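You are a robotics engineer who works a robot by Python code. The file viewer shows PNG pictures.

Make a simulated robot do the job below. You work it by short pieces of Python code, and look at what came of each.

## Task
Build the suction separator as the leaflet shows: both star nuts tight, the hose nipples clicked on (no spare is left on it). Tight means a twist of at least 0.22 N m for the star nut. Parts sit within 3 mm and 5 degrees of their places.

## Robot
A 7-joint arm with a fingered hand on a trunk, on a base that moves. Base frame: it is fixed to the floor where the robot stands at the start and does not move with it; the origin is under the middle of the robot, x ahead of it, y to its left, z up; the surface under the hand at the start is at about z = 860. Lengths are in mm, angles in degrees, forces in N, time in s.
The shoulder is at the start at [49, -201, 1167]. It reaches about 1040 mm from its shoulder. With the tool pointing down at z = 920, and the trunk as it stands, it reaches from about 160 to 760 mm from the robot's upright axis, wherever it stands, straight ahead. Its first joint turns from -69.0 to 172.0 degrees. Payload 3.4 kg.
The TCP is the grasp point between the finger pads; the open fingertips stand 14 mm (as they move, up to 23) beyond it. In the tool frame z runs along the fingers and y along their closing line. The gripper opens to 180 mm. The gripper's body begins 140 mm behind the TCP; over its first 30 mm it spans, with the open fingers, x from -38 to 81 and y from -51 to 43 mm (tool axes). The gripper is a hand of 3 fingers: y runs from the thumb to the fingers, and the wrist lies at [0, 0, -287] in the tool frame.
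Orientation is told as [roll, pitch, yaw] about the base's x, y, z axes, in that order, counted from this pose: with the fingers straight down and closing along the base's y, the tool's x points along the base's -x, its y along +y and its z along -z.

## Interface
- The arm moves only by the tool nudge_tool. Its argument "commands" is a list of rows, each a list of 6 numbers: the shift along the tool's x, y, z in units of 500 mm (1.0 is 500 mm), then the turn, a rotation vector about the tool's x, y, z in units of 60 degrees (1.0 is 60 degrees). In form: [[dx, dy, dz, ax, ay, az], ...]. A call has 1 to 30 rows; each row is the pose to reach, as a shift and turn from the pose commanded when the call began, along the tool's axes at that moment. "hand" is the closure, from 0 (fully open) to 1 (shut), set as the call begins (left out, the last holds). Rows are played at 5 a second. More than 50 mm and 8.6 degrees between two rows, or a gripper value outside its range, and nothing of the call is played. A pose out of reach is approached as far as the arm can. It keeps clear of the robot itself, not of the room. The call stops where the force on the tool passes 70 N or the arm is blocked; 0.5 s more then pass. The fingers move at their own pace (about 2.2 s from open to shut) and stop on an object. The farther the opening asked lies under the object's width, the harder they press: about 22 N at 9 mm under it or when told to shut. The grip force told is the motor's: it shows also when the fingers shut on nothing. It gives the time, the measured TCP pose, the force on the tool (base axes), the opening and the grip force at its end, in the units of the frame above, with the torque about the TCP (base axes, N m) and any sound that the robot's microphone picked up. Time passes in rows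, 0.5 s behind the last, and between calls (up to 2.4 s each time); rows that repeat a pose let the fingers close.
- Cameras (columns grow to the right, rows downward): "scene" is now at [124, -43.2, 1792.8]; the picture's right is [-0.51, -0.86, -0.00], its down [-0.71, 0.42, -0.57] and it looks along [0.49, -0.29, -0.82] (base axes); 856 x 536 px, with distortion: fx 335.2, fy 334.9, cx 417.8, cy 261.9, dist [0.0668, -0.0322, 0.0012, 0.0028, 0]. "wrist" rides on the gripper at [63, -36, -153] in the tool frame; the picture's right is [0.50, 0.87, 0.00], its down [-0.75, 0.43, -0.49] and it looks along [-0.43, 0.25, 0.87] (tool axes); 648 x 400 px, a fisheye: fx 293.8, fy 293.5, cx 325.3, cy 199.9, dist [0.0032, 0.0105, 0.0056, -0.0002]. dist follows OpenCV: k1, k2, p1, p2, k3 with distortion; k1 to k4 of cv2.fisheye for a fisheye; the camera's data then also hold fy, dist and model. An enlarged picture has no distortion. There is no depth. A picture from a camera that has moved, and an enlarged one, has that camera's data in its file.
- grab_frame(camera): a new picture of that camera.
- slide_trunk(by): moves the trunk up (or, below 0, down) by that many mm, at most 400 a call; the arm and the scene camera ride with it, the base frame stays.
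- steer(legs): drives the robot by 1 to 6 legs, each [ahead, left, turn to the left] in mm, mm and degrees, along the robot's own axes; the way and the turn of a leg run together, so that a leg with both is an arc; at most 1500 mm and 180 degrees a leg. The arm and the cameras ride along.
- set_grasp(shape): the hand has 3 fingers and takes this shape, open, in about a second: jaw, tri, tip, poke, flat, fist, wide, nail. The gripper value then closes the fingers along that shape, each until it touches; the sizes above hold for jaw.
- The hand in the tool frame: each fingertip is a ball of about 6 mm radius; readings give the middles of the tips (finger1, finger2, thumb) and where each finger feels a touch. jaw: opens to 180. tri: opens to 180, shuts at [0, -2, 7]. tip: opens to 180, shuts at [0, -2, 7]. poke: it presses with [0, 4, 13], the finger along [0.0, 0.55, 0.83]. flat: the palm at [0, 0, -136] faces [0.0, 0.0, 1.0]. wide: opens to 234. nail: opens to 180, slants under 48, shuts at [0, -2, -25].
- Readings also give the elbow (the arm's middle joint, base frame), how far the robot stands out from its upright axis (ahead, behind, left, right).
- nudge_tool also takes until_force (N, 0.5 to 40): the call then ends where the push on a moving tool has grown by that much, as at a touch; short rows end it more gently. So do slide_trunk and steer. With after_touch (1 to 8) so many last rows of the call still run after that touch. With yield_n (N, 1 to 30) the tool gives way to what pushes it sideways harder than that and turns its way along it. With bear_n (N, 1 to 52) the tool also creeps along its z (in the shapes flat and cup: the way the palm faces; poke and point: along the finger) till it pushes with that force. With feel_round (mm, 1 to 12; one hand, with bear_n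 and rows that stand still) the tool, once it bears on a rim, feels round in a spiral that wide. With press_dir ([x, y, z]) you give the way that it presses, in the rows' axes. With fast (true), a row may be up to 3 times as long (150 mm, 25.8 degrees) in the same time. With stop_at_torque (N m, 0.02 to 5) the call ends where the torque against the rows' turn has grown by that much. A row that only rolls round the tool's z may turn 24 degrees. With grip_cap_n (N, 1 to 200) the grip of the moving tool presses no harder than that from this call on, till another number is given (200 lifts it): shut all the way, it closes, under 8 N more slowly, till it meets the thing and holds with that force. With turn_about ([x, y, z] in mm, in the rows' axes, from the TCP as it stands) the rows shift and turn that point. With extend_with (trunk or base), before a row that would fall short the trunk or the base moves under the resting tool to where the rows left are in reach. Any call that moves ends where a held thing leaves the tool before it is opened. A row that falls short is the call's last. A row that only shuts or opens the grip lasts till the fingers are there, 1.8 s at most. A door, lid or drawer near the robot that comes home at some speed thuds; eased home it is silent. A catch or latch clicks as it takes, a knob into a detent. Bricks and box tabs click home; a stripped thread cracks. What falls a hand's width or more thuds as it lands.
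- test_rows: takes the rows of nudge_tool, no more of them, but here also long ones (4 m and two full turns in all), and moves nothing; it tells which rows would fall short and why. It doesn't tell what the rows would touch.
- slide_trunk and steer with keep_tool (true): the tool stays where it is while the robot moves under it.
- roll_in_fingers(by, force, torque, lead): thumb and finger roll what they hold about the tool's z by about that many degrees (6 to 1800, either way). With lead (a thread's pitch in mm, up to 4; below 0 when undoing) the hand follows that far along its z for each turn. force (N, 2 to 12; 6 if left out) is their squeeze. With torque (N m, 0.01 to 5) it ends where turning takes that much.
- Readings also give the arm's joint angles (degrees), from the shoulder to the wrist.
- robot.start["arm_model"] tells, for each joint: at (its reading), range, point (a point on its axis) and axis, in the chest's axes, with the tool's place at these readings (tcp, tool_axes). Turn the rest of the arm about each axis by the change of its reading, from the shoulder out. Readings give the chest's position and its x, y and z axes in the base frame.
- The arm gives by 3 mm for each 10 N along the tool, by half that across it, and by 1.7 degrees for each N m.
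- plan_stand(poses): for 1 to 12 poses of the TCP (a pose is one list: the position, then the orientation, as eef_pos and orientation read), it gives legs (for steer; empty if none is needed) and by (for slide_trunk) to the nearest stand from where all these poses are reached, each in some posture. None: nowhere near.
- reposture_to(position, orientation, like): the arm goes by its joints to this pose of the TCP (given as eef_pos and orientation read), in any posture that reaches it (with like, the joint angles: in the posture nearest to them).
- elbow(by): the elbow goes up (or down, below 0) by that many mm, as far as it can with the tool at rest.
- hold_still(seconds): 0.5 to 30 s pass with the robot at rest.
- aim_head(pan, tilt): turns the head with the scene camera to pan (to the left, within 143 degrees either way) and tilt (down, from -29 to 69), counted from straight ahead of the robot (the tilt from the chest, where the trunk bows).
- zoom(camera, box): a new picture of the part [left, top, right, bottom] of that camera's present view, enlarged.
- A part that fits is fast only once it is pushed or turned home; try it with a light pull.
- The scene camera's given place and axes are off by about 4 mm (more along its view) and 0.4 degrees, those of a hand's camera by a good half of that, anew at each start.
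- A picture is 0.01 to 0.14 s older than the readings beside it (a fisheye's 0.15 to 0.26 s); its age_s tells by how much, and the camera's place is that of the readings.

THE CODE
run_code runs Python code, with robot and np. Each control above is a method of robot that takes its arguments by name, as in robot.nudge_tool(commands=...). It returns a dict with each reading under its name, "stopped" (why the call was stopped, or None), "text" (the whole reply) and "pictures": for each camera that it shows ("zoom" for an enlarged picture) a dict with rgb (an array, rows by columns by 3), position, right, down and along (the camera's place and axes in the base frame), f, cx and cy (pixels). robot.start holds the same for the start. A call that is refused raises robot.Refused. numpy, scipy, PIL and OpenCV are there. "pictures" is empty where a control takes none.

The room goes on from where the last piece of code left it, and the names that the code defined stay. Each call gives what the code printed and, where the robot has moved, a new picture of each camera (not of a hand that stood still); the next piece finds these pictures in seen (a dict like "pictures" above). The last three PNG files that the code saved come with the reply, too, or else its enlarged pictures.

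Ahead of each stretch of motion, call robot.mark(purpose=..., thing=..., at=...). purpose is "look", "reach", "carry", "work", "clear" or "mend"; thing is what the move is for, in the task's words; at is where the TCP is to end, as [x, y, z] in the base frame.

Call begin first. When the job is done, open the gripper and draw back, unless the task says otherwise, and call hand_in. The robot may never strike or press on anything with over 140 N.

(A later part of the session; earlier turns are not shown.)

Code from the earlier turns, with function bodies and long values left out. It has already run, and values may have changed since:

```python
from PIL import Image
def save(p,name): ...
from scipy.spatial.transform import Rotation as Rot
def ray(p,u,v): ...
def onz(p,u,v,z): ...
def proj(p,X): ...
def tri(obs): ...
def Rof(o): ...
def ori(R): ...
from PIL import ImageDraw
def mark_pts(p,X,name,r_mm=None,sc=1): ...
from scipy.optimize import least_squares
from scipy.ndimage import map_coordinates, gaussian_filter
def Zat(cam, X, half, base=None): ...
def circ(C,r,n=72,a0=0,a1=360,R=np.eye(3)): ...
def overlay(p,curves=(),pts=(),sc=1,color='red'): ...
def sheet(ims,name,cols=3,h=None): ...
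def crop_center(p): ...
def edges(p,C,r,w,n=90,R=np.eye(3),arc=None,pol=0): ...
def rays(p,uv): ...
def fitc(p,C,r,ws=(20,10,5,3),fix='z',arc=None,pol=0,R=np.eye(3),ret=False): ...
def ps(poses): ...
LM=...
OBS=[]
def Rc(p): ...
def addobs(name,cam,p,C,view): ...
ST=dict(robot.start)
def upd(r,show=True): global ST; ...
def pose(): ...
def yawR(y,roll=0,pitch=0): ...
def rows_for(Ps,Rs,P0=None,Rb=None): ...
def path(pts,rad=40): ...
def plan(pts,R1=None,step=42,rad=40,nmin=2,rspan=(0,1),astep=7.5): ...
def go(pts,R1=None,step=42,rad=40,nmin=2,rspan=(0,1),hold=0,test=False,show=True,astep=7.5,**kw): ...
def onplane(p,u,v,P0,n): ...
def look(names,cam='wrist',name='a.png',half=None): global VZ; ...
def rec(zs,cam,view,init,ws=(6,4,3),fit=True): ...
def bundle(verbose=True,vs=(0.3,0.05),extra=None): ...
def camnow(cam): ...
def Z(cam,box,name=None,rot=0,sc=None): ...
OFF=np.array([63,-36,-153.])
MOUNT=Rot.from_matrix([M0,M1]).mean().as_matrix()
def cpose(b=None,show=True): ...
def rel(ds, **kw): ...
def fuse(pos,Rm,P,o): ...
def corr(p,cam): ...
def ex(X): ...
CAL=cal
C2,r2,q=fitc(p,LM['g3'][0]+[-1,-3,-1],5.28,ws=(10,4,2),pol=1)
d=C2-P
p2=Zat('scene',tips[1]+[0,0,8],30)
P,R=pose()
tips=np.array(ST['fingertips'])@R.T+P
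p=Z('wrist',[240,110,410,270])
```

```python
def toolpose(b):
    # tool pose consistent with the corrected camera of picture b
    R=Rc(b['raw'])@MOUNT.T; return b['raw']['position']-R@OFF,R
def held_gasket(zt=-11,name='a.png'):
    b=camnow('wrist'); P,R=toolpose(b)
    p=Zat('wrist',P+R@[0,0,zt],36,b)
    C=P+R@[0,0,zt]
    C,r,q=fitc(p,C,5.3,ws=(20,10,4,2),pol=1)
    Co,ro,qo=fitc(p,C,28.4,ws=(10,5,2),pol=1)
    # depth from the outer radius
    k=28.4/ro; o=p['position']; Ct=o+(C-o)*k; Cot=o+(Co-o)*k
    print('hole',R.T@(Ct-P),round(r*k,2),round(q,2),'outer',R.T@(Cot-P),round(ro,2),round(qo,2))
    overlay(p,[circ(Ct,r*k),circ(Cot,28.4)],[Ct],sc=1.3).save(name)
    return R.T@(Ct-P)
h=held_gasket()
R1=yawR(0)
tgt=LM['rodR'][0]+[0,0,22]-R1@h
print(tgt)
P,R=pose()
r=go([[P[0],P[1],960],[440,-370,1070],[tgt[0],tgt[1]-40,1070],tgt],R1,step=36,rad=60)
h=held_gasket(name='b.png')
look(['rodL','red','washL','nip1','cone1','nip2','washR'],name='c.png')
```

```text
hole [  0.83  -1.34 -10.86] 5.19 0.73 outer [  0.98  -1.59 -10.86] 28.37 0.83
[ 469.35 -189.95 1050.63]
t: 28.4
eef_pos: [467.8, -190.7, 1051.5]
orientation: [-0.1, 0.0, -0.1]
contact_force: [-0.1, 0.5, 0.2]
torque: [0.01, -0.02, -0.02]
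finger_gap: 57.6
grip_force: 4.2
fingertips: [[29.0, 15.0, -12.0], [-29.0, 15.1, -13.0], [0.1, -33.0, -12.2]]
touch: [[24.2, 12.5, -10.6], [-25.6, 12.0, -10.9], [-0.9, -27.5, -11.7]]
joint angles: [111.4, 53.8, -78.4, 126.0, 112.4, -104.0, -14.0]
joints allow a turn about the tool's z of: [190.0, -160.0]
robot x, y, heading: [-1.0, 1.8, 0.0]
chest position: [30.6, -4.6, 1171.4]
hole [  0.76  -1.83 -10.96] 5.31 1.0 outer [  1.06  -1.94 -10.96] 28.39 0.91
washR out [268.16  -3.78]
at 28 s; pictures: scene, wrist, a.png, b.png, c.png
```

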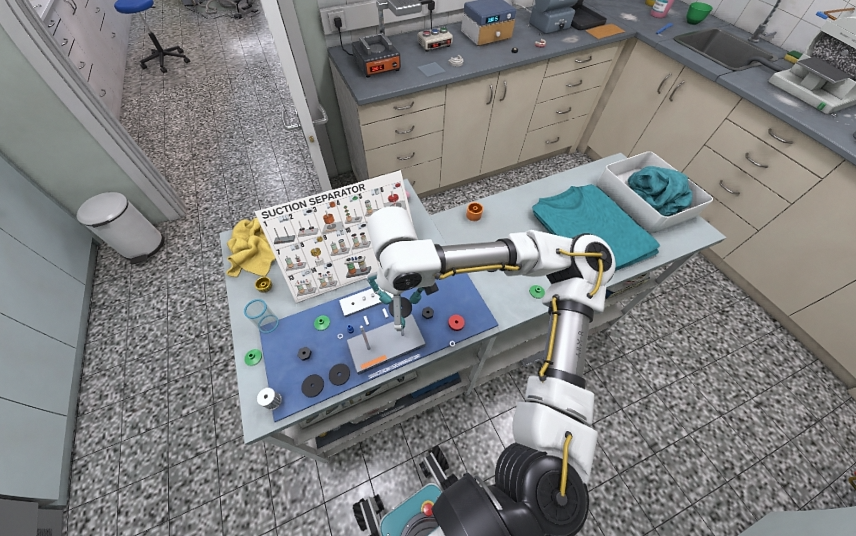

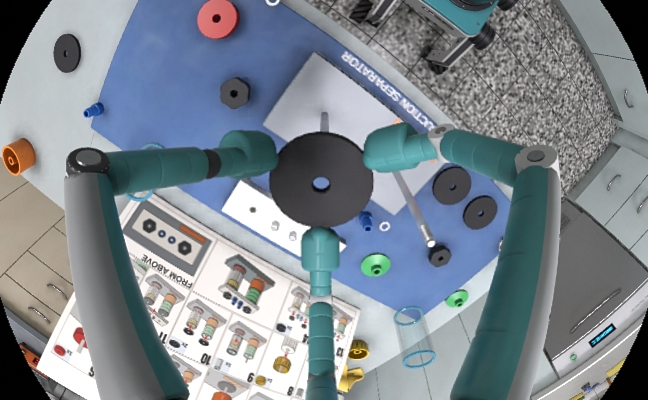

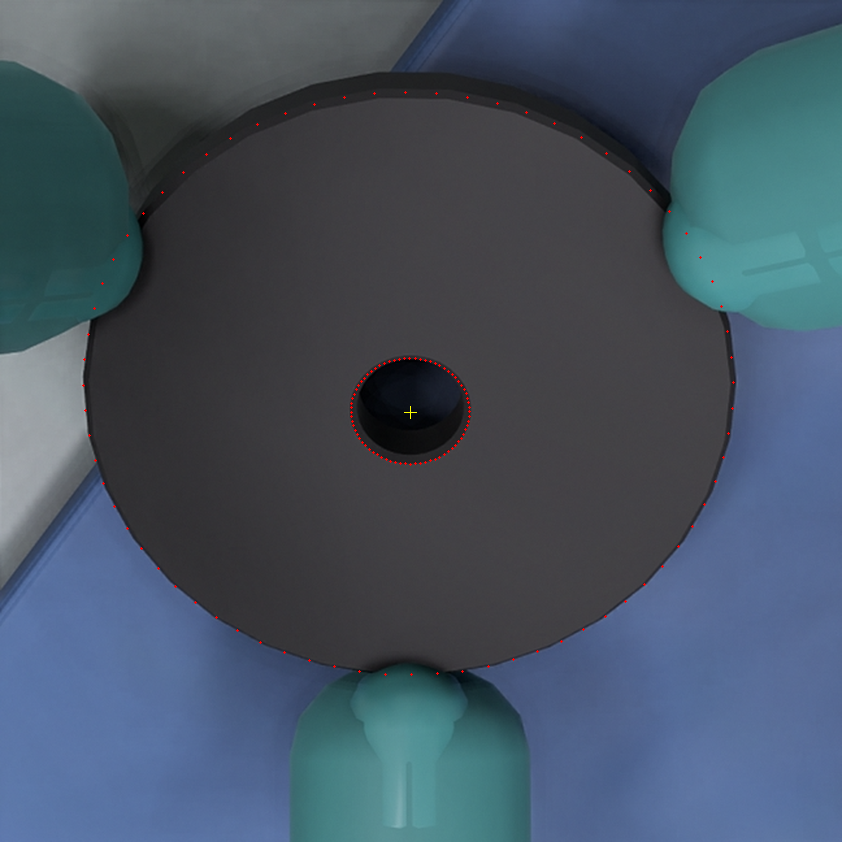

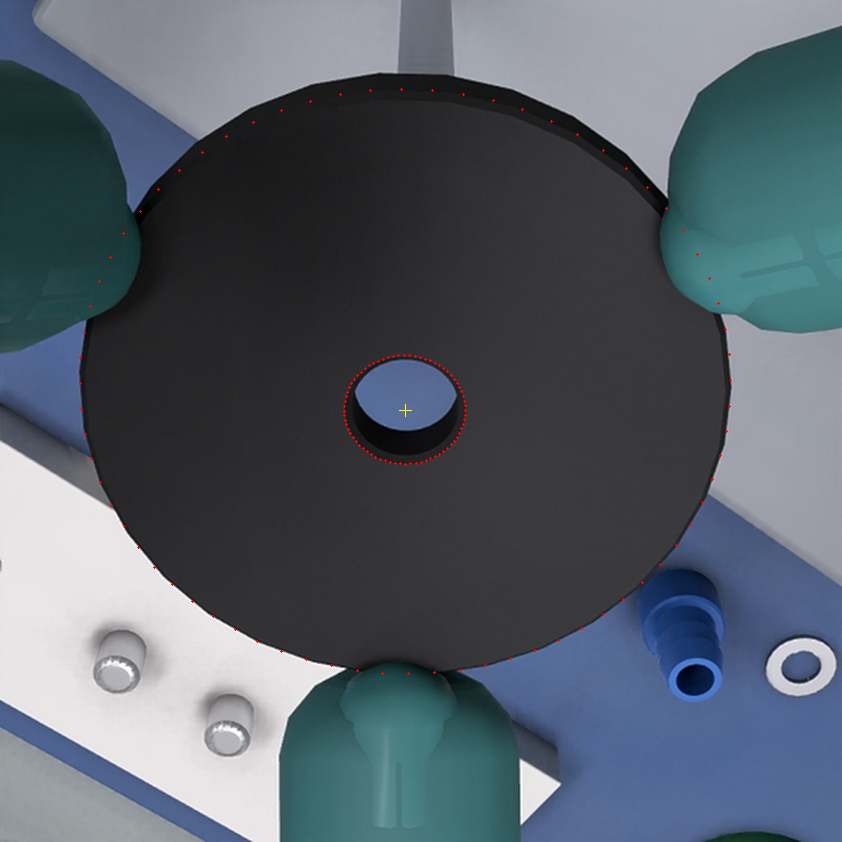

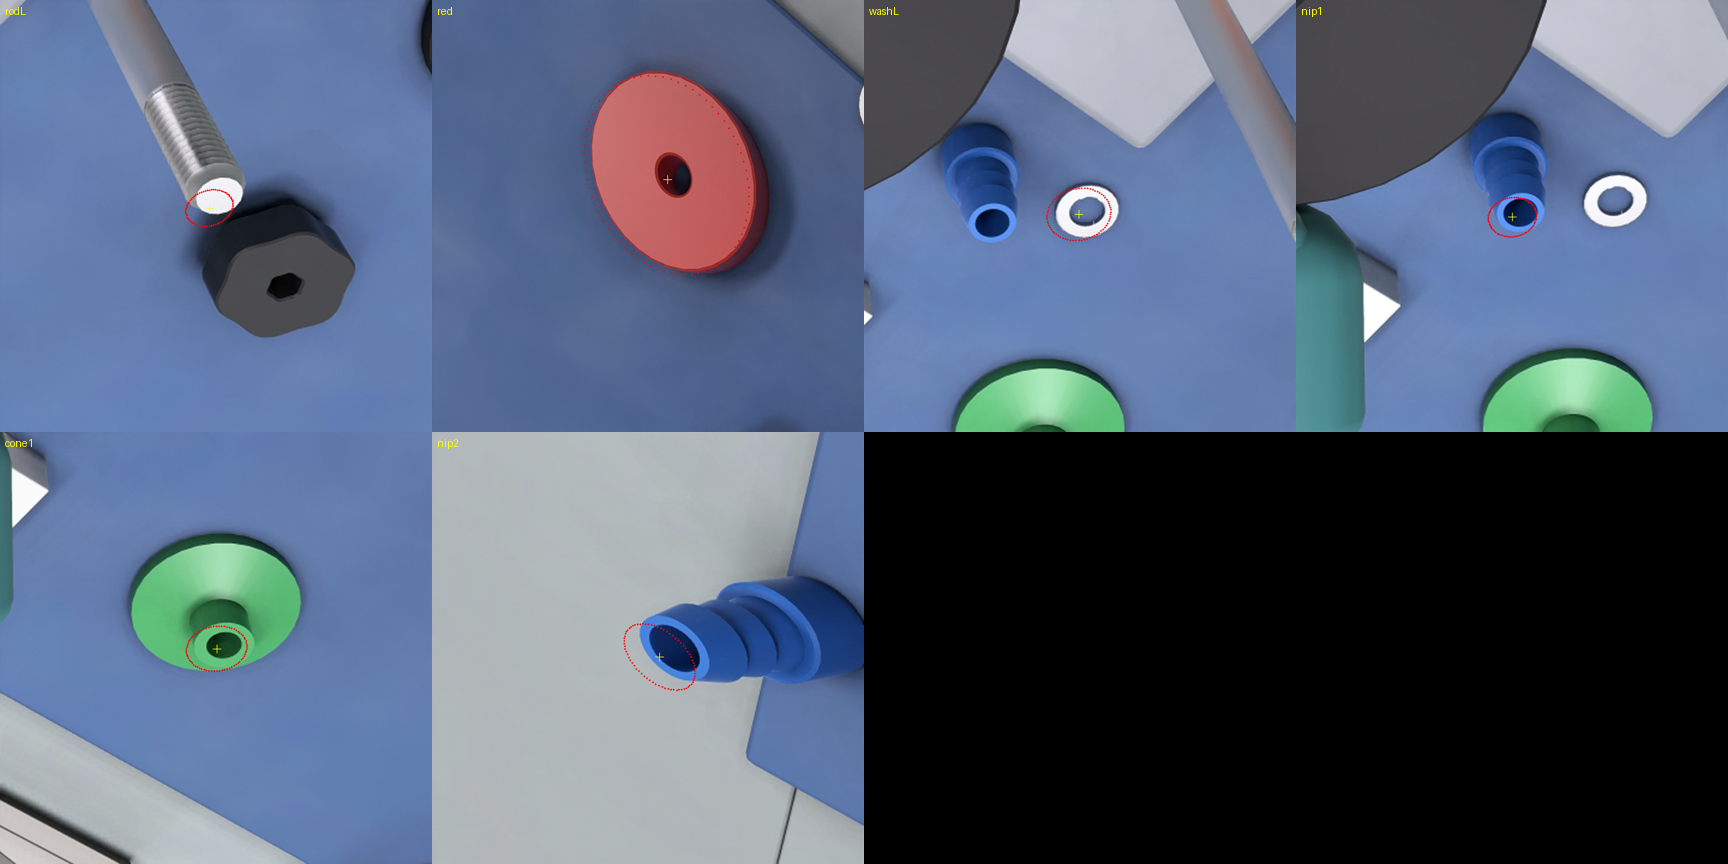

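```python
def coarse(p,C,r,rng=4,pol=-1,R=np.eye(3),arc=None):
    img=gaussian_filter(p['rgb'].astype(float).mean(2),1.5); gy,gx=np.gradient(img)
    n=48; P=proj(p,circ(C,r,n,R=R)); c=proj(p,C)[0]
    T=np.roll(P,-1,0)-np.roll(P,1,0); N=np.stack([T[:,1],-T[:,0]],1); N/=np.linalg.norm(N,axis=1)[:,None]; N*=np.sign(((P-c)*N).sum(1))[:,None]
    ppm=p['f']/((np.array(C)-p['position'])@p['along']); w=int(rng*ppm); stp=max(1,int(w/45))
    s=np.arange(-w,w+1,stp); DX,DY=np.meshgrid(s,s); sc=np.zeros(DX.shape)
    H,W=img.shape
    for (u,v),(nx,ny) in zip(P,N):
        U=np.clip(np.round(u+DX).astype(int),0,W-1);V=np.clip(np.round(v+DY).astype(int),0,H-1)
        g=pol*(gx[V,U]*nx+gy[V,U]*ny) if pol else np.abs(gx[V,U]*nx+gy[V,U]*ny)
        sc+=np.clip(g,-2,5)
    i=np.unravel_index(np.argmax(sc),sc.shape)
    d=ray(p,c[0]+DX[i],c[1]+DY[i]); o=p['position']
    return o+d*((np.array(C)-o)@R[:,2])/(d@R[:,2]),sc[i]/n
POL={}
VIEW=[10]
def survey(names,name='a.png',rng=4,add=True,cam='wrist',verbose=True):
    VIEW[0]+=1; b=camnow(cam); ims=[]; got={}
    for k in names:
        C,r=LM[k]; uv=proj(b,C)[0]
        if not (6<uv[0]<b['rgb'].shape[1]-6 and 6<uv[1]<b['rgb'].shape[0]-6): continue
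        p=Zat(cam,C,max(1.5*r+4,16),b); pol=POL.get(k,-1)
        try:
            C1,sc=coarse(p,C,r,rng,pol); C2,r2,q=fitc(p,C1,r,ws=(5,3,2),pol=pol)
        except Exception as e: continue
        ok=q>0.8 and sc>1.2 and abs(r2-r)<0.05*r+0.15 and len(edges(p,C2,r2,2,pol=pol))>50
        if verbose: print(k,'d',(C2-C)[:2],'r %.2f/%.2f q %.2f sc %.1f'%(r2,r,q,sc),'' if ok else 'REJ')
        if ok:
            got[k]=(p,C2)
            if add: addobs(k,cam,p,C2,VIEW[0])
        im=overlay(p,[circ(C2,r2)],[C2]).resize((324,324)); ImageDraw.Draw(im).text((5,5),k+('' if ok else ' REJ'),fill='yellow'); ims.append(im)
    if name and ims: sheet(ims,name,5)
    return b,got
def resect(b,got):
    # true camera = reported + t, turned by w
    ks=list(got); o=b['position']
    def res(x):
        Rw=Rot.from_rotvec(np.radians(x[3:])).as_matrix(); out=[]
        for k in ks:
            d=got[k][1]-o; d=Rw@d/np.linalg.norm(d); e=LM[k][0]-(o+x[:3]); L=np.linalg.norm(e)
            out+=list((e-d*L)/(0.12 if k.startswith('rod') else 0.25))
        return np.r_[out,x[:3]/1.2,x[3:]/0.06]
    s=least_squares(res,np.zeros(6),loss='soft_l1',f_scale=2); cov=np.sqrt(np.diag(np.linalg.inv(s.jac.T@s.jac)))
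    P,R=toolpose(b); Rw=Rot.from_rotvec(np.radians(s.x[3:])).as_matrix()
    Pt=o+s.x[:3]+Rw@(P-o)
    print('true TCP',Pt,'shift',Pt-P,'+-',cov[:3],'rot',s.x[3:],'cost %.1f'%s.cost,'n',len(ks))
    return Pt,Rw@R
def bundle2(verbose=True):
    global CAL
    cal,XX=bundle(verbose=verbose,vs=(1.0,0.06),extra=ex); CAL=cal
    for k in XX:
        if sum(o[0]==k and o[1]=='wrist' for o in OBS)>0: LM[k]=(XX[k],LM[k][1])
LM['rodL']=(LM['rodL'][0],2.97);LM['rodR']=(LM['rodR'][0],2.97);LM['nip2']=(LM['nip2'][0],5.4);LM['nip1']=(LM['nip1'][0],5.45);LM['washL']=(LM['washL'][0],7.85);LM['filt']=(LM['filt'][0],20.4)
b,got=survey(['rodL','red','washL','nip1','cone1','nip2','cone2'])
Pt,Rt=resect(b,got)
bundle2()
```

```text
rodL d [-2.2  -0.25] r 2.95/2.97 q 1.00 sc 5.0 
red d [-1.89  1.52] r 22.75/22.90 q 0.92 sc 4.1 
washL d [-1.82  1.16] r 7.84/7.85 q 1.00 sc 5.0 
nip1 d [-2.06  0.8 ] r 5.48/5.45 q 1.00 sc 5.0 
cone1 d [-2.08  0.8 ] r 7.96/8.00 q 1.00 sc 4.0 
nip2 d [-3.19  2.35] r 5.24/5.40 q 1.00 sc 1.4 
cone2 d [-2.    0.37] r 7.78/8.00 q 1.00 sc 1.1 REJ
true TCP [ 469.71 -190.98 1052.43] shift [ 1.84 -0.5   1.02] +- [0.21 0.41 0.21] rot [-0.17  0.01  0.01] cost 7.1 n 6
cost 7.1 wrist [ 0.05 -1.16  1.2  -0.01  0.11  0.09] +- [1.85 1.69 1.43 0.16 0.17 0.13] 
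scene [-1.25  0.52  5.77 -0.02 -0.25 -0.09]
cone1 [630.7   -7.93 885.96] [2.72 2.3  1.28] [0.1, 0.3, 0.1]
cone2 [635.23 193.38 877.55] [3.09 2.68 1.68] [0.1, 0.1]
cone3 [ 393.25 -629.81  878.01] [12.23 26.22 40.89] [0.0]
filt [489.37 176.77 920.83] [2.79 2.41 1.23] [0.2, 0.2, 0.2, 0.1]
g3 [ 426.81 -445.04  873.78] [2.16 2.   1.51] [0.1, 0.2, 0.4, 0.3]
nip1 [565.54 -71.35 897.84] [2.51 2.16 1.16] [0.1, 0.2, 0.1]
nip2 [ 599.32 -476.37  897.77] [2.21 2.12 1.42] [0.2, 0.8, 0.5, 0.4, 0.3]
red [ 427.72 -348.21  881.45] [2.17 1.98 1.23] [0.3, 0.4, 0.6, 0.1, 0.1, 0.1]
rodL [ 480.4   -91.88 1037.99] [2.17 2.   1.09] [0.3, 0.3, 0.2, 0.3, 0.2]
rodR [ 468.16 -191.18 1038.07] [2.06 1.95 1.1 ] [0.3, 0.3, 0.4, 0.1]
washL [565.68 -38.14 869.16] [2.62 2.21 0.93] [0.3, 0.1, 0.3]
washR [ 383.75 -305.6   865.39] [12.37 12.42 43.62] [0.1, 0.1]
('scene', 0) [ 0.02  0.13  0.13  0.   -0.   -0.  ]
('scene', 1) [-0.1  -0.1   0.03 -0.   -0.   -0.  ]
('wrist', 0) [ 0.99 -0.42  0.52 -0.03  0.01  0.03]
('wrist', 1) [-0.11 -0.59 -0.19  0.01  0.03 -0.02]
('wrist', 2) [ 0.05 -0.12  0.55  0.01 -0.01  0.06]
('wrist', 3) [-0.09 -0.37 -0.06  0.    0.01 -0.03]
('wrist', 11) [-0.83  1.2  -0.53  0.01 -0.04 -0.04]
at 28 s; pictures: a.png
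```

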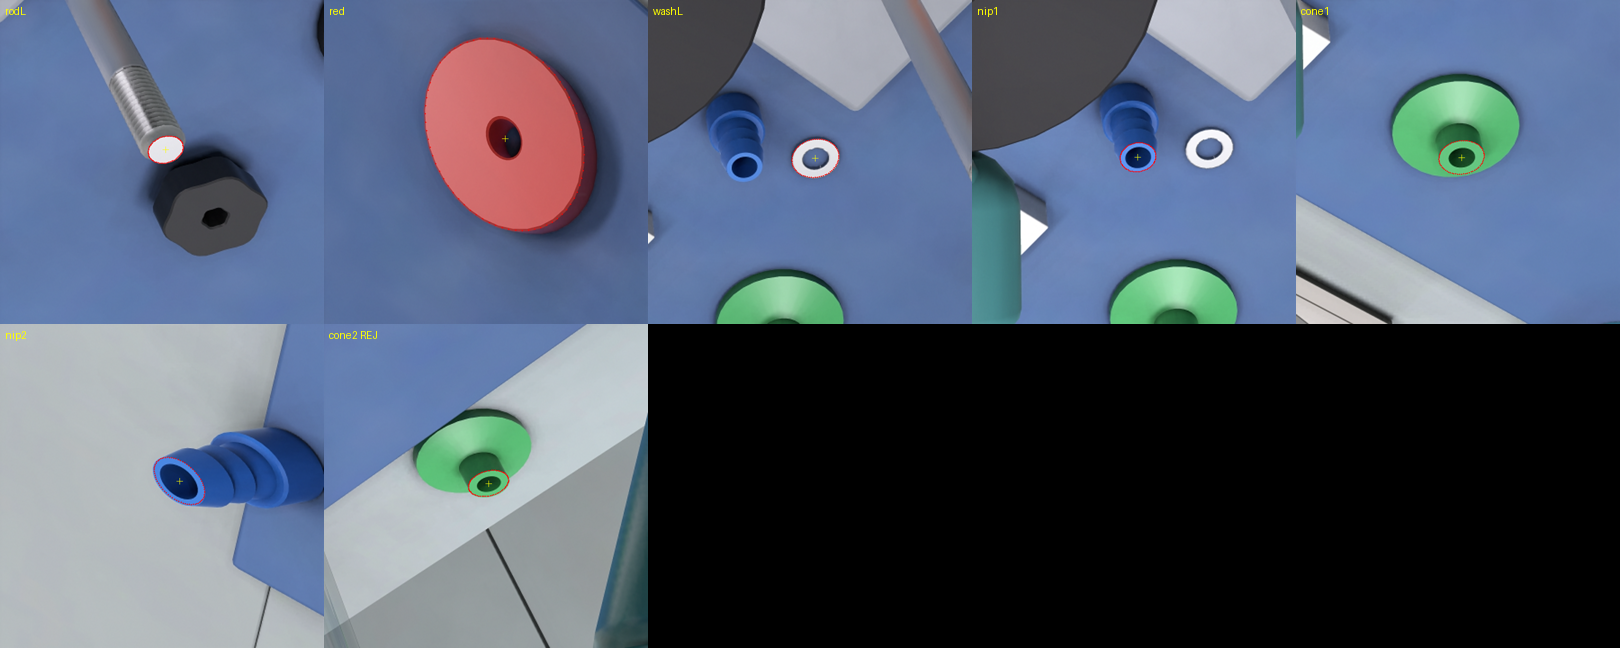

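```python
b,got=survey(['rodL','red','washL','nip1','cone1','nip2'],add=False,name=None)
Pt,Rt=resect(b,got)
h=held_gasket(name='b.png')
hole=Pt+Rt@h; print('hole',hole)
d=LM['rodR'][0]+[0,0,6+3]-hole; print(d)
robot.mark(purpose='carry',thing='gasket',at=[468.5,-191.3,912])
r=rel([d*[.7,.7,.4],d*[1,1,.8],d])
b,got=survey(['rodL','red','washL','nip1','cone1','nip2'],name=None)
Pt,Rt=resect(b,got)
h=held_gasket(name='b.png'); hole=Pt+Rt@h; print('hole-rod',hole-LM['rodR'][0])
P,R=toolpose(b); p=Zat('wrist',P+R@h,12,b); overlay(p,[circ(LM['rodR'][0]-(Pt-P),2.97)],[P+R@h]).save('c.png')
```

```text
rodL d [-1.54 -0.34] r 2.96/2.97 q 1.00 sc 5.0 
red d [-1.22  0.65] r 22.48/22.90 q 1.00 sc 4.5 
washL d [-1.53  0.11] r 7.81/7.85 q 1.00 sc 5.0 
nip1 d [-1.61  0.07] r 5.46/5.45 q 1.00 sc 5.0 
cone1 d [-1.75 -0.08] r 7.93/8.00 q 1.00 sc 3.9 
nip2 d [-1.98  1.53] r 5.42/5.40 q 1.00 sc 1.3 REJ
true TCP [ 469.04 -190.77 1052.18] shift [ 1.17 -0.29  0.77] +- [0.23 0.33 0.24] rot [-0.02 -0.01 -0.02] cost 0.9 n 5
hole [  0.68  -2.18 -10.16] 5.31 1.0 outer [  0.99  -2.3  -10.16] 28.23 0.91
hole [ 468.36 -192.92 1062.35]
[ -0.2    1.74 -15.28]
t: 29.5
eef_pos: [469.1, -190.3, 1036.6]
orientation: [0.0, -0.1, 0.0]
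contact_force: [0.2, -0.3, 0.2]
torque: [0.01, 0.03, -0.02]
finger_gap: 57.6
grip_force: 3.8
fingertips: [[27.5, 15.1, -13.1], [-28.2, 16.5, -12.5], [0.7, -32.5, -12.3]]
touch: [[24.2, 13.3, -10.8], [-26.0, 13.2, -10.6], [-0.3, -27.4, -11.3]]
joint angles: [109.8, 54.2, -79.0, 127.1, 110.6, -102.8, -13.9]
joints allow a turn about the tool's z of: [190.0, -160.0]
robot x, y, heading: [-1.1, 1.8, 0.0]
chest position: [30.9, -4.7, 1171.3]
rodL d [-0.02 -0.42] r 2.97/2.97 q 1.00 sc 5.0 
red d [ 0.49 -0.97] r 22.58/22.90 q 1.00 sc 4.5 
washL d [ 0.13 -0.51] r 7.82/7.85 q 1.00 sc 5.0 
nip1 d [ 0.13 -0.5 ] r 5.48/5.45 q 1.00 sc 5.0 
cone1 d [ 0.09 -0.51] r 7.96/8.00 q 0.97 sc 3.9 
nip2 d [ 0.82 -0.79] r 5.36/5.40 q 0.98 sc 1.6 REJ
true TCP [ 469.28 -189.56 1036.46] shift [-0.04  0.6  -0.23] +- [0.23 0.34 0.23] rot [ 0.04  0.03 -0.05] cost 1.3 n 5
hole [ 0.82 -2.15 -9.93] 5.3 1.0 outer [ 1.31 -2.39 -9.93] 28.19 0.84
hole-rod [ 0.3  -0.53  8.32]
at 29 s; pictures: scene, wrist, b.png, c.png
```

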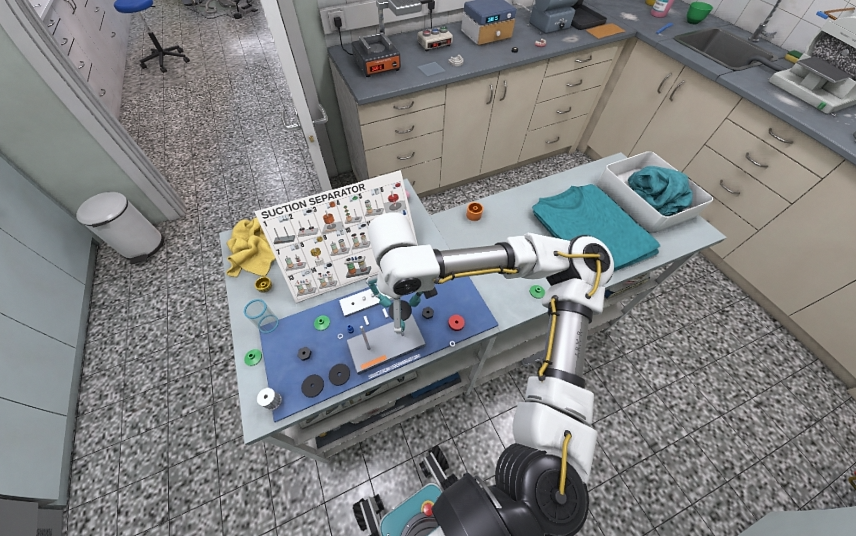

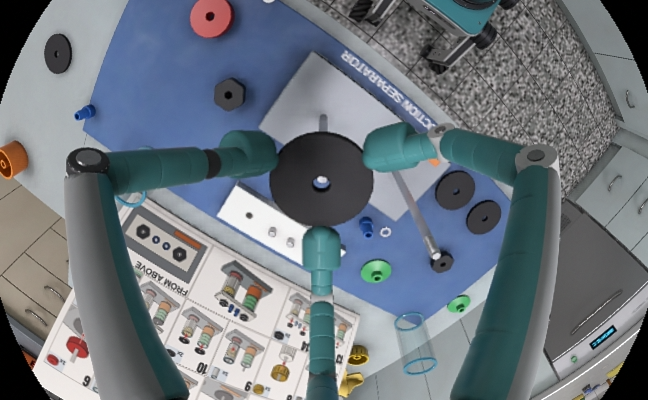

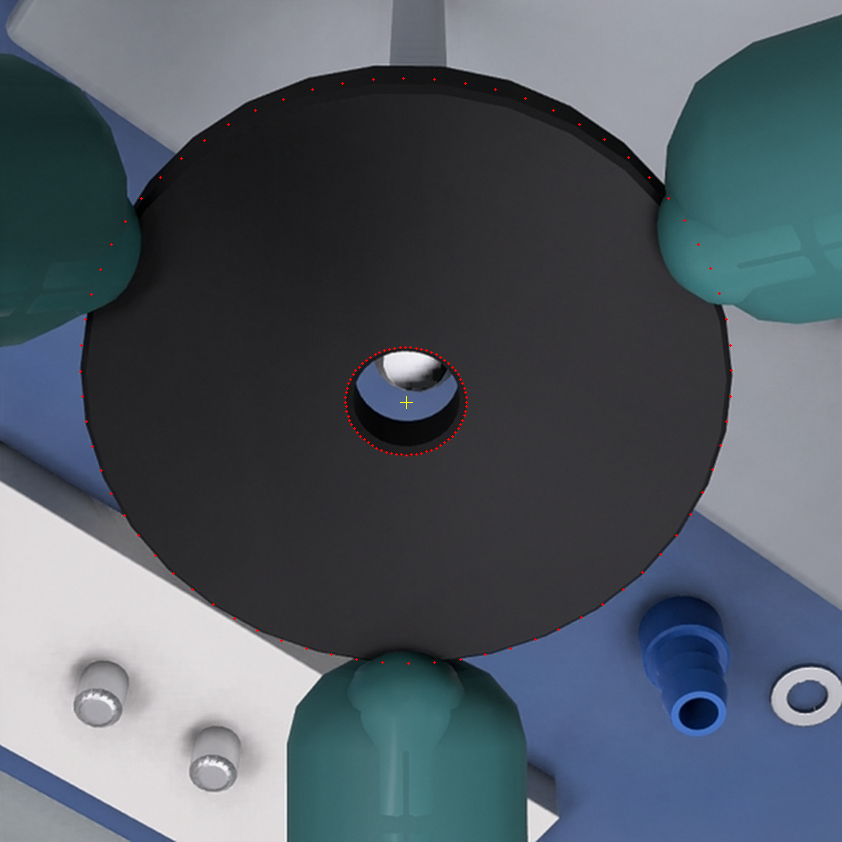

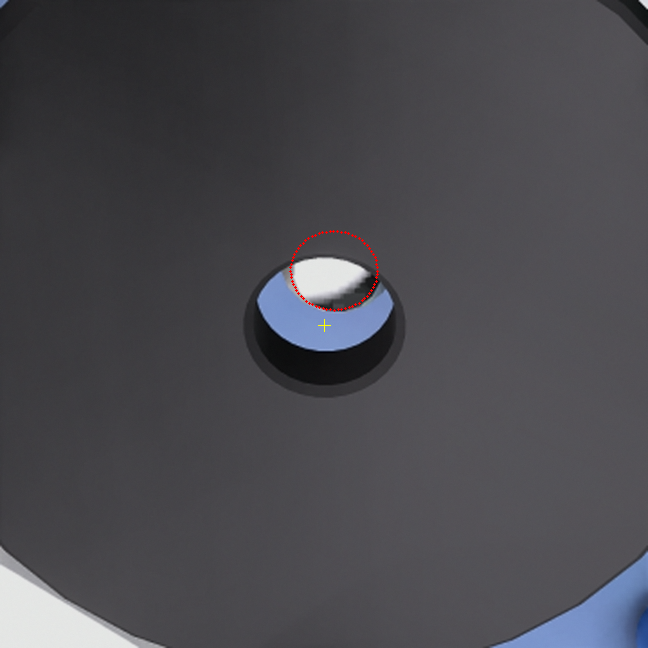

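```python
e=-(hole-LM['rodR'][0]); 
zs=[1,3,5,7,10,14,20,30,45,60,75,90,105,118,125]
r=rel([[e[0],e[1],-z] for z in zs],until_force=4)
```

```text
t: 32.0
eef_pos: [469.6, -189.9, 1012.3]
orientation: [0.0, -0.1, 0.0]
contact_force: [-0.2, -0.1, 0.8]
torque: [-0.02, 0.01, 0.02]
finger_gap: 57.4
grip_force: 3.9
fingertips: [[27.5, 15.1, -13.1], [-29.1, 16.0, -11.6], [-0.7, -33.6, -12.6]]
touch: [[23.8, 13.1, -13.1], [-24.6, 10.8, -12.4], [-0.5, -27.8, -13.4]]
joint angles: [107.1, 54.9, -79.8, 129.0, 107.7, -101.1, -13.7]
joints allow a turn about the tool's z of: [190.0, -160.0]
robot x, y, heading: [-1.2, 1.8, 0.0]
chest position: [30.7, -4.7, 1171.2]
stopped in row 9: the force on the tool changed by as much as was asked; the commanded pose now lies on the row's line, as far along as the tool got
at 32 s; pictures: scene, wrist
```

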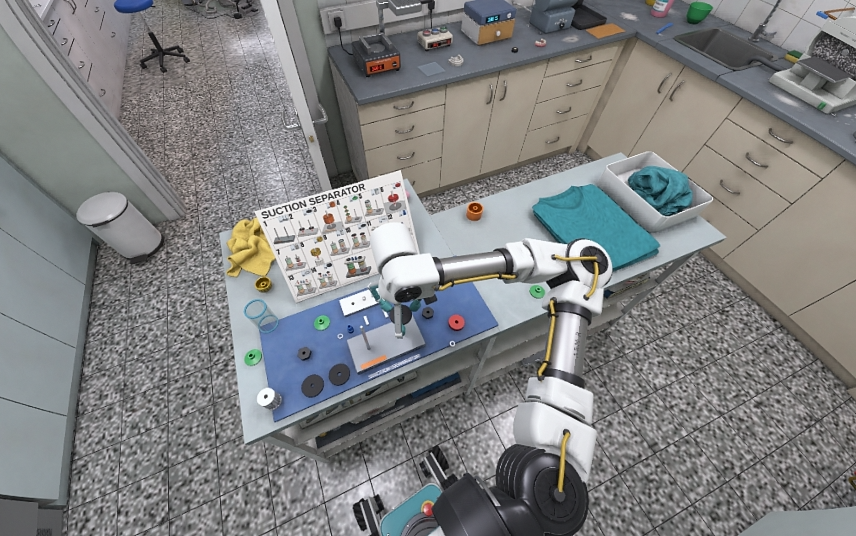

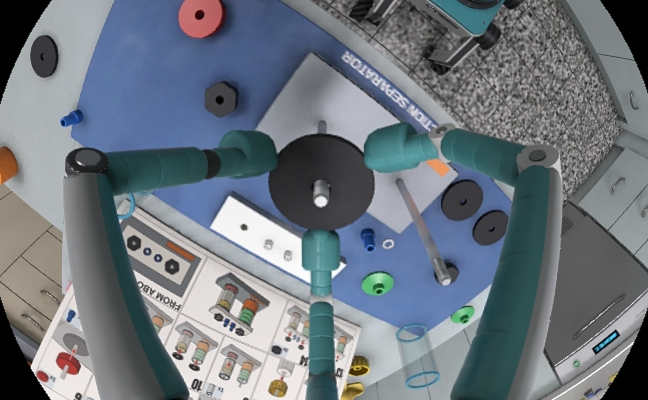

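```python
b,got=survey(['rodL','rodR','red','washL','nip1','cone1','nip2'],name=None)
Pt,Rt=resect(b,got)
P,R=toolpose(b); p=Zat('wrist',P+R@h,36,b); Image.fromarray(p['rgb']).resize((1100,1100),Image.LANCZOS).save('a.png')
print(Pt+Rt@h-LM['rodR'][0])
```

```text
rodL d [1.91 1.04] r 3.00/2.97 q 1.00 sc 5.0 
rodR d [ 1.91 -0.04] r 3.01/2.97 q 1.00 sc 5.0 
red d [ 1.78 -1.7 ] r 22.70/22.90 q 1.00 sc 4.7 
washL d [2.12 0.33] r 7.87/7.85 q 1.00 sc 5.0 
nip1 d [2.18 0.27] r 5.51/5.45 q 1.00 sc 4.7 
cone1 d [2.46 0.62] r 8.00/8.00 q 1.00 sc 3.8 
nip2 d [ 3.21 -2.47] r 5.44/5.40 q 0.98 sc 1.7 REJ
true TCP [ 468.55 -189.16 1010.9 ] shift [-1.17  0.54 -1.55] +- [0.17 0.19 0.2 ] rot [ 0.06  0.06 -0.04] cost 3.3 n 6
[ -0.43  -0.13 -17.24]
at 32 s; pictures: a.png
```

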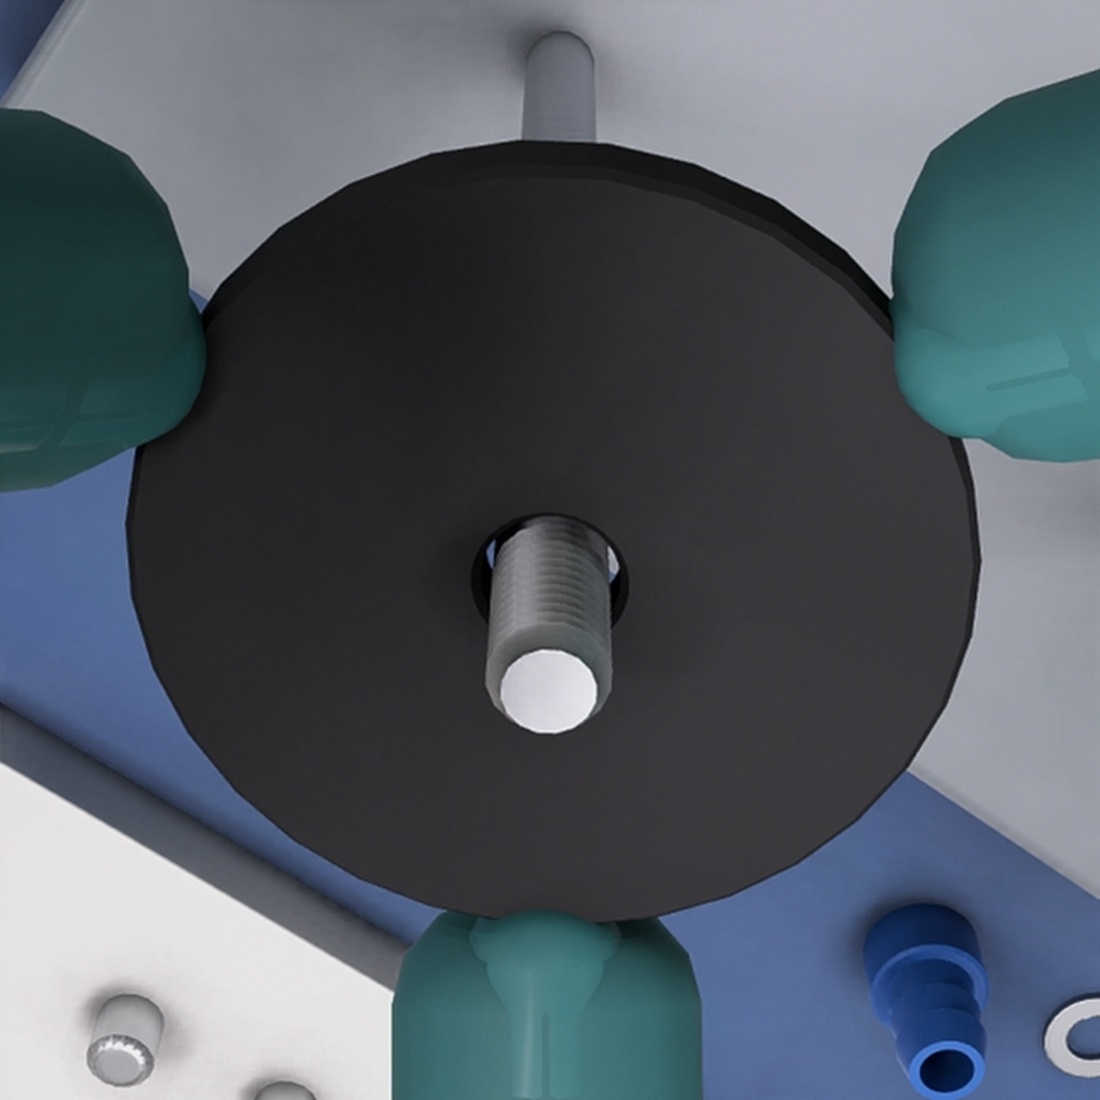

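```python
s=648/1100
for z in (-11,-12,-13):
    Cz=onz(p,550*s,583*s,(P+R@[0,0,z])[2])
    Co,ro,qo=fitc(p,Cz,28.4,ws=(8,4,2),pol=1,arc=(120,300) if 0 else None)
    print(z,R.T@(Cz-P),R.T@(Co-P),ro,qo, (Pt+Rt@(R.T@(Cz-P))-LM['rodR'][0]))
p=Zat('wrist',P+R@h,9,b); sh=Pt-P
overlay(p,[circ(LM['rodR'][0]-sh-[0,0,z],4) for z in (0,20)]+[circ(LM['rodR'][0]-sh-[0,0,15.2],5.3)],sc=1.5).save('a.png')
```

```text
-11 [ -0.31  -1.62 -11.  ] [ -0.09  -0.82 -11.  ] 28.274948042712733 0.8260869565217391 [  0.7    0.4  -16.17]
-12 [  0.14  -1.87 -12.  ] [  0.36  -1.08 -12.  ] 28.075657028904573 0.7872340425531915 [  0.25   0.15 -15.17]
-13 [  0.59  -2.11 -13.  ] [  0.81  -1.32 -13.  ] 27.86589690740567 0.8260869565217391 [ -0.2   -0.09 -14.17]
at 32 s; pictures: a.png
```

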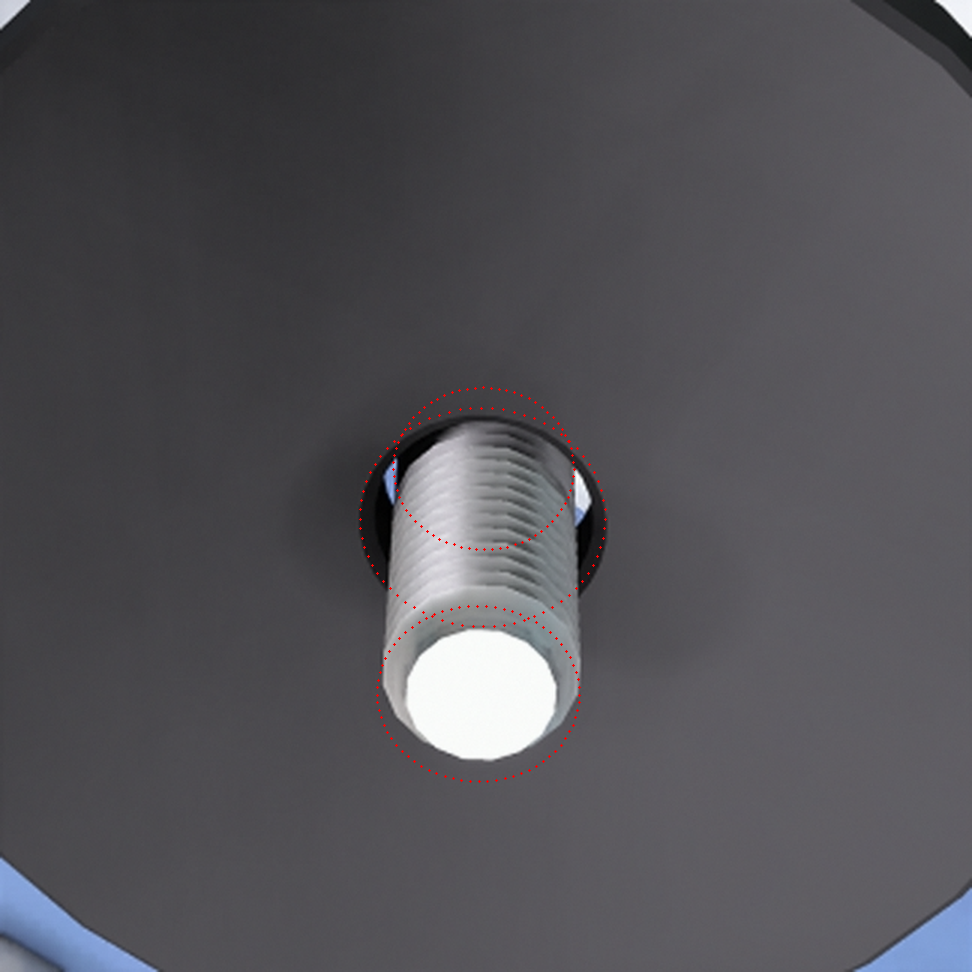

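```python
zs=[1,2.5,4,6,9,14,20,30,45,60,75,90,100]
r=rel([[0,0,-z] for z in zs],until_force=4)
```

```text
t: 33.6
eef_pos: [469.7, -189.4, 1009.4]
orientation: [0.0, 0.0, 0.0]
contact_force: [-0.4, -0.9, 0.0]
torque: [0.02, -0.04, 0.0]
finger_gap: 57.4
grip_force: 3.9
fingertips: [[28.9, 14.7, -13.3], [-29.1, 16.0, -11.6], [0.2, -31.9, -13.6]]
touch: [[23.7, 12.9, -13.8], [-25.6, 12.1, -11.6], [-1.3, -28.6, -13.6]]
joint angles: [106.7, 54.9, -79.8, 129.0, 107.3, -101.0, -13.7]
joints allow a turn about the tool's z of: [190.0, -160.0]
robot x, y, heading: [-1.2, 1.8, 0.0]
chest position: [30.8, -4.7, 1171.2]
stopped in row 5: the force on the tool changed by as much as was asked; the commanded pose now lies on the row's line, as far along as the tool got
at 34 s; pictures: scene, wrist
```

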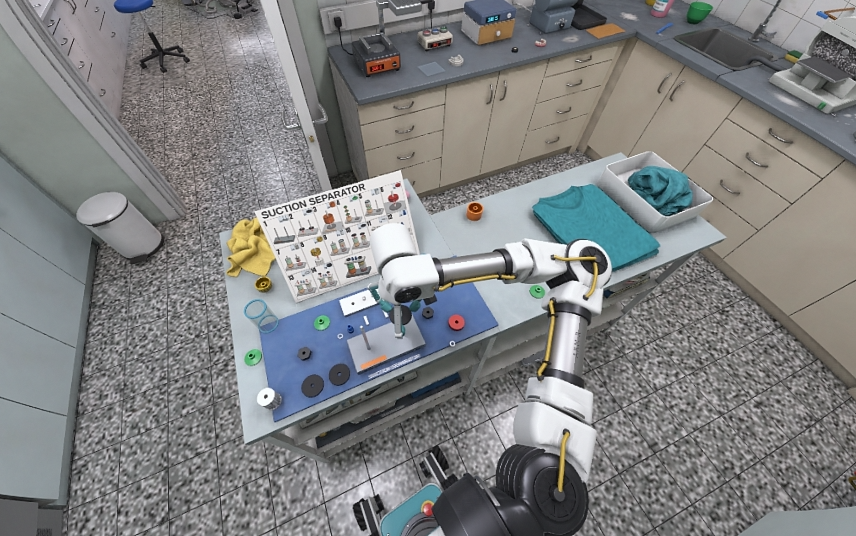

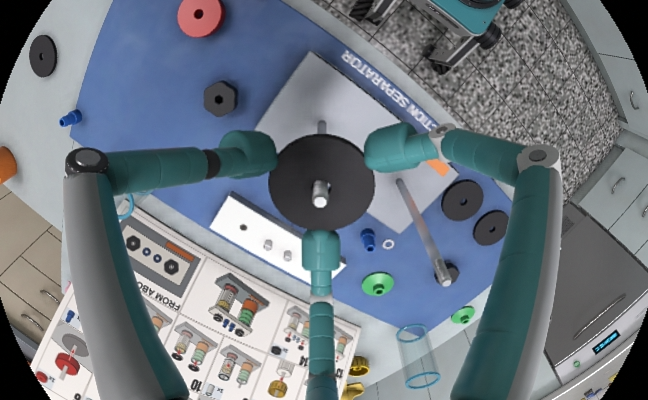

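```python
b,got=survey(['rodL','rodR','red','washL','nip1','cone1'],name=None)
Pt,Rt=resect(b,got)
P,R=toolpose(b); p=Zat('wrist',P+R@h,36,b)
g=np.clip((p['rgb'].astype(float)/255)**0.5*300,0,255).astype(np.uint8)
Image.fromarray(g).resize((1100,1100),Image.LANCZOS).save('a.png')
pz=Zat('wrist',P+R@h,9,b); Image.fromarray(np.clip((pz['rgb'].astype(float)/255)**0.5*300,0,255).astype(np.uint8)).resize((1100,1100),Image.LANCZOS).save('b.png')
ps_=Zat('scene',P+R@h,40); Image.fromarray(np.clip((ps_['rgb'].astype(float)/255)**0.6*290,0,255).astype(np.uint8)).resize((1284,805),Image.LANCZOS).save('c.png')
```

```text
rodL d [ 0.79 -0.53] r 2.96/2.97 q 1.00 sc 5.0 
rodR d [ 0.86 -0.55] r 2.97/2.97 q 1.00 sc 5.0 
red d [ 0.9  -1.28] r 22.58/22.90 q 1.00 sc 4.3 
washL d [ 0.72 -0.78] r 7.82/7.85 q 1.00 sc 5.0 
nip1 d [ 0.73 -0.76] r 5.48/5.45 q 1.00 sc 4.8 
cone1 d [ 0.64 -0.86] r 7.96/8.00 q 0.99 sc 3.7 
true TCP [ 468.93 -188.57 1009.26] shift [-0.72  0.71 -0.27] +- [0.17 0.19 0.19] rot [ 0.07 -0.   -0.02] cost 1.4 n 6
at 34 s; pictures: a.png, b.png, c.png
```

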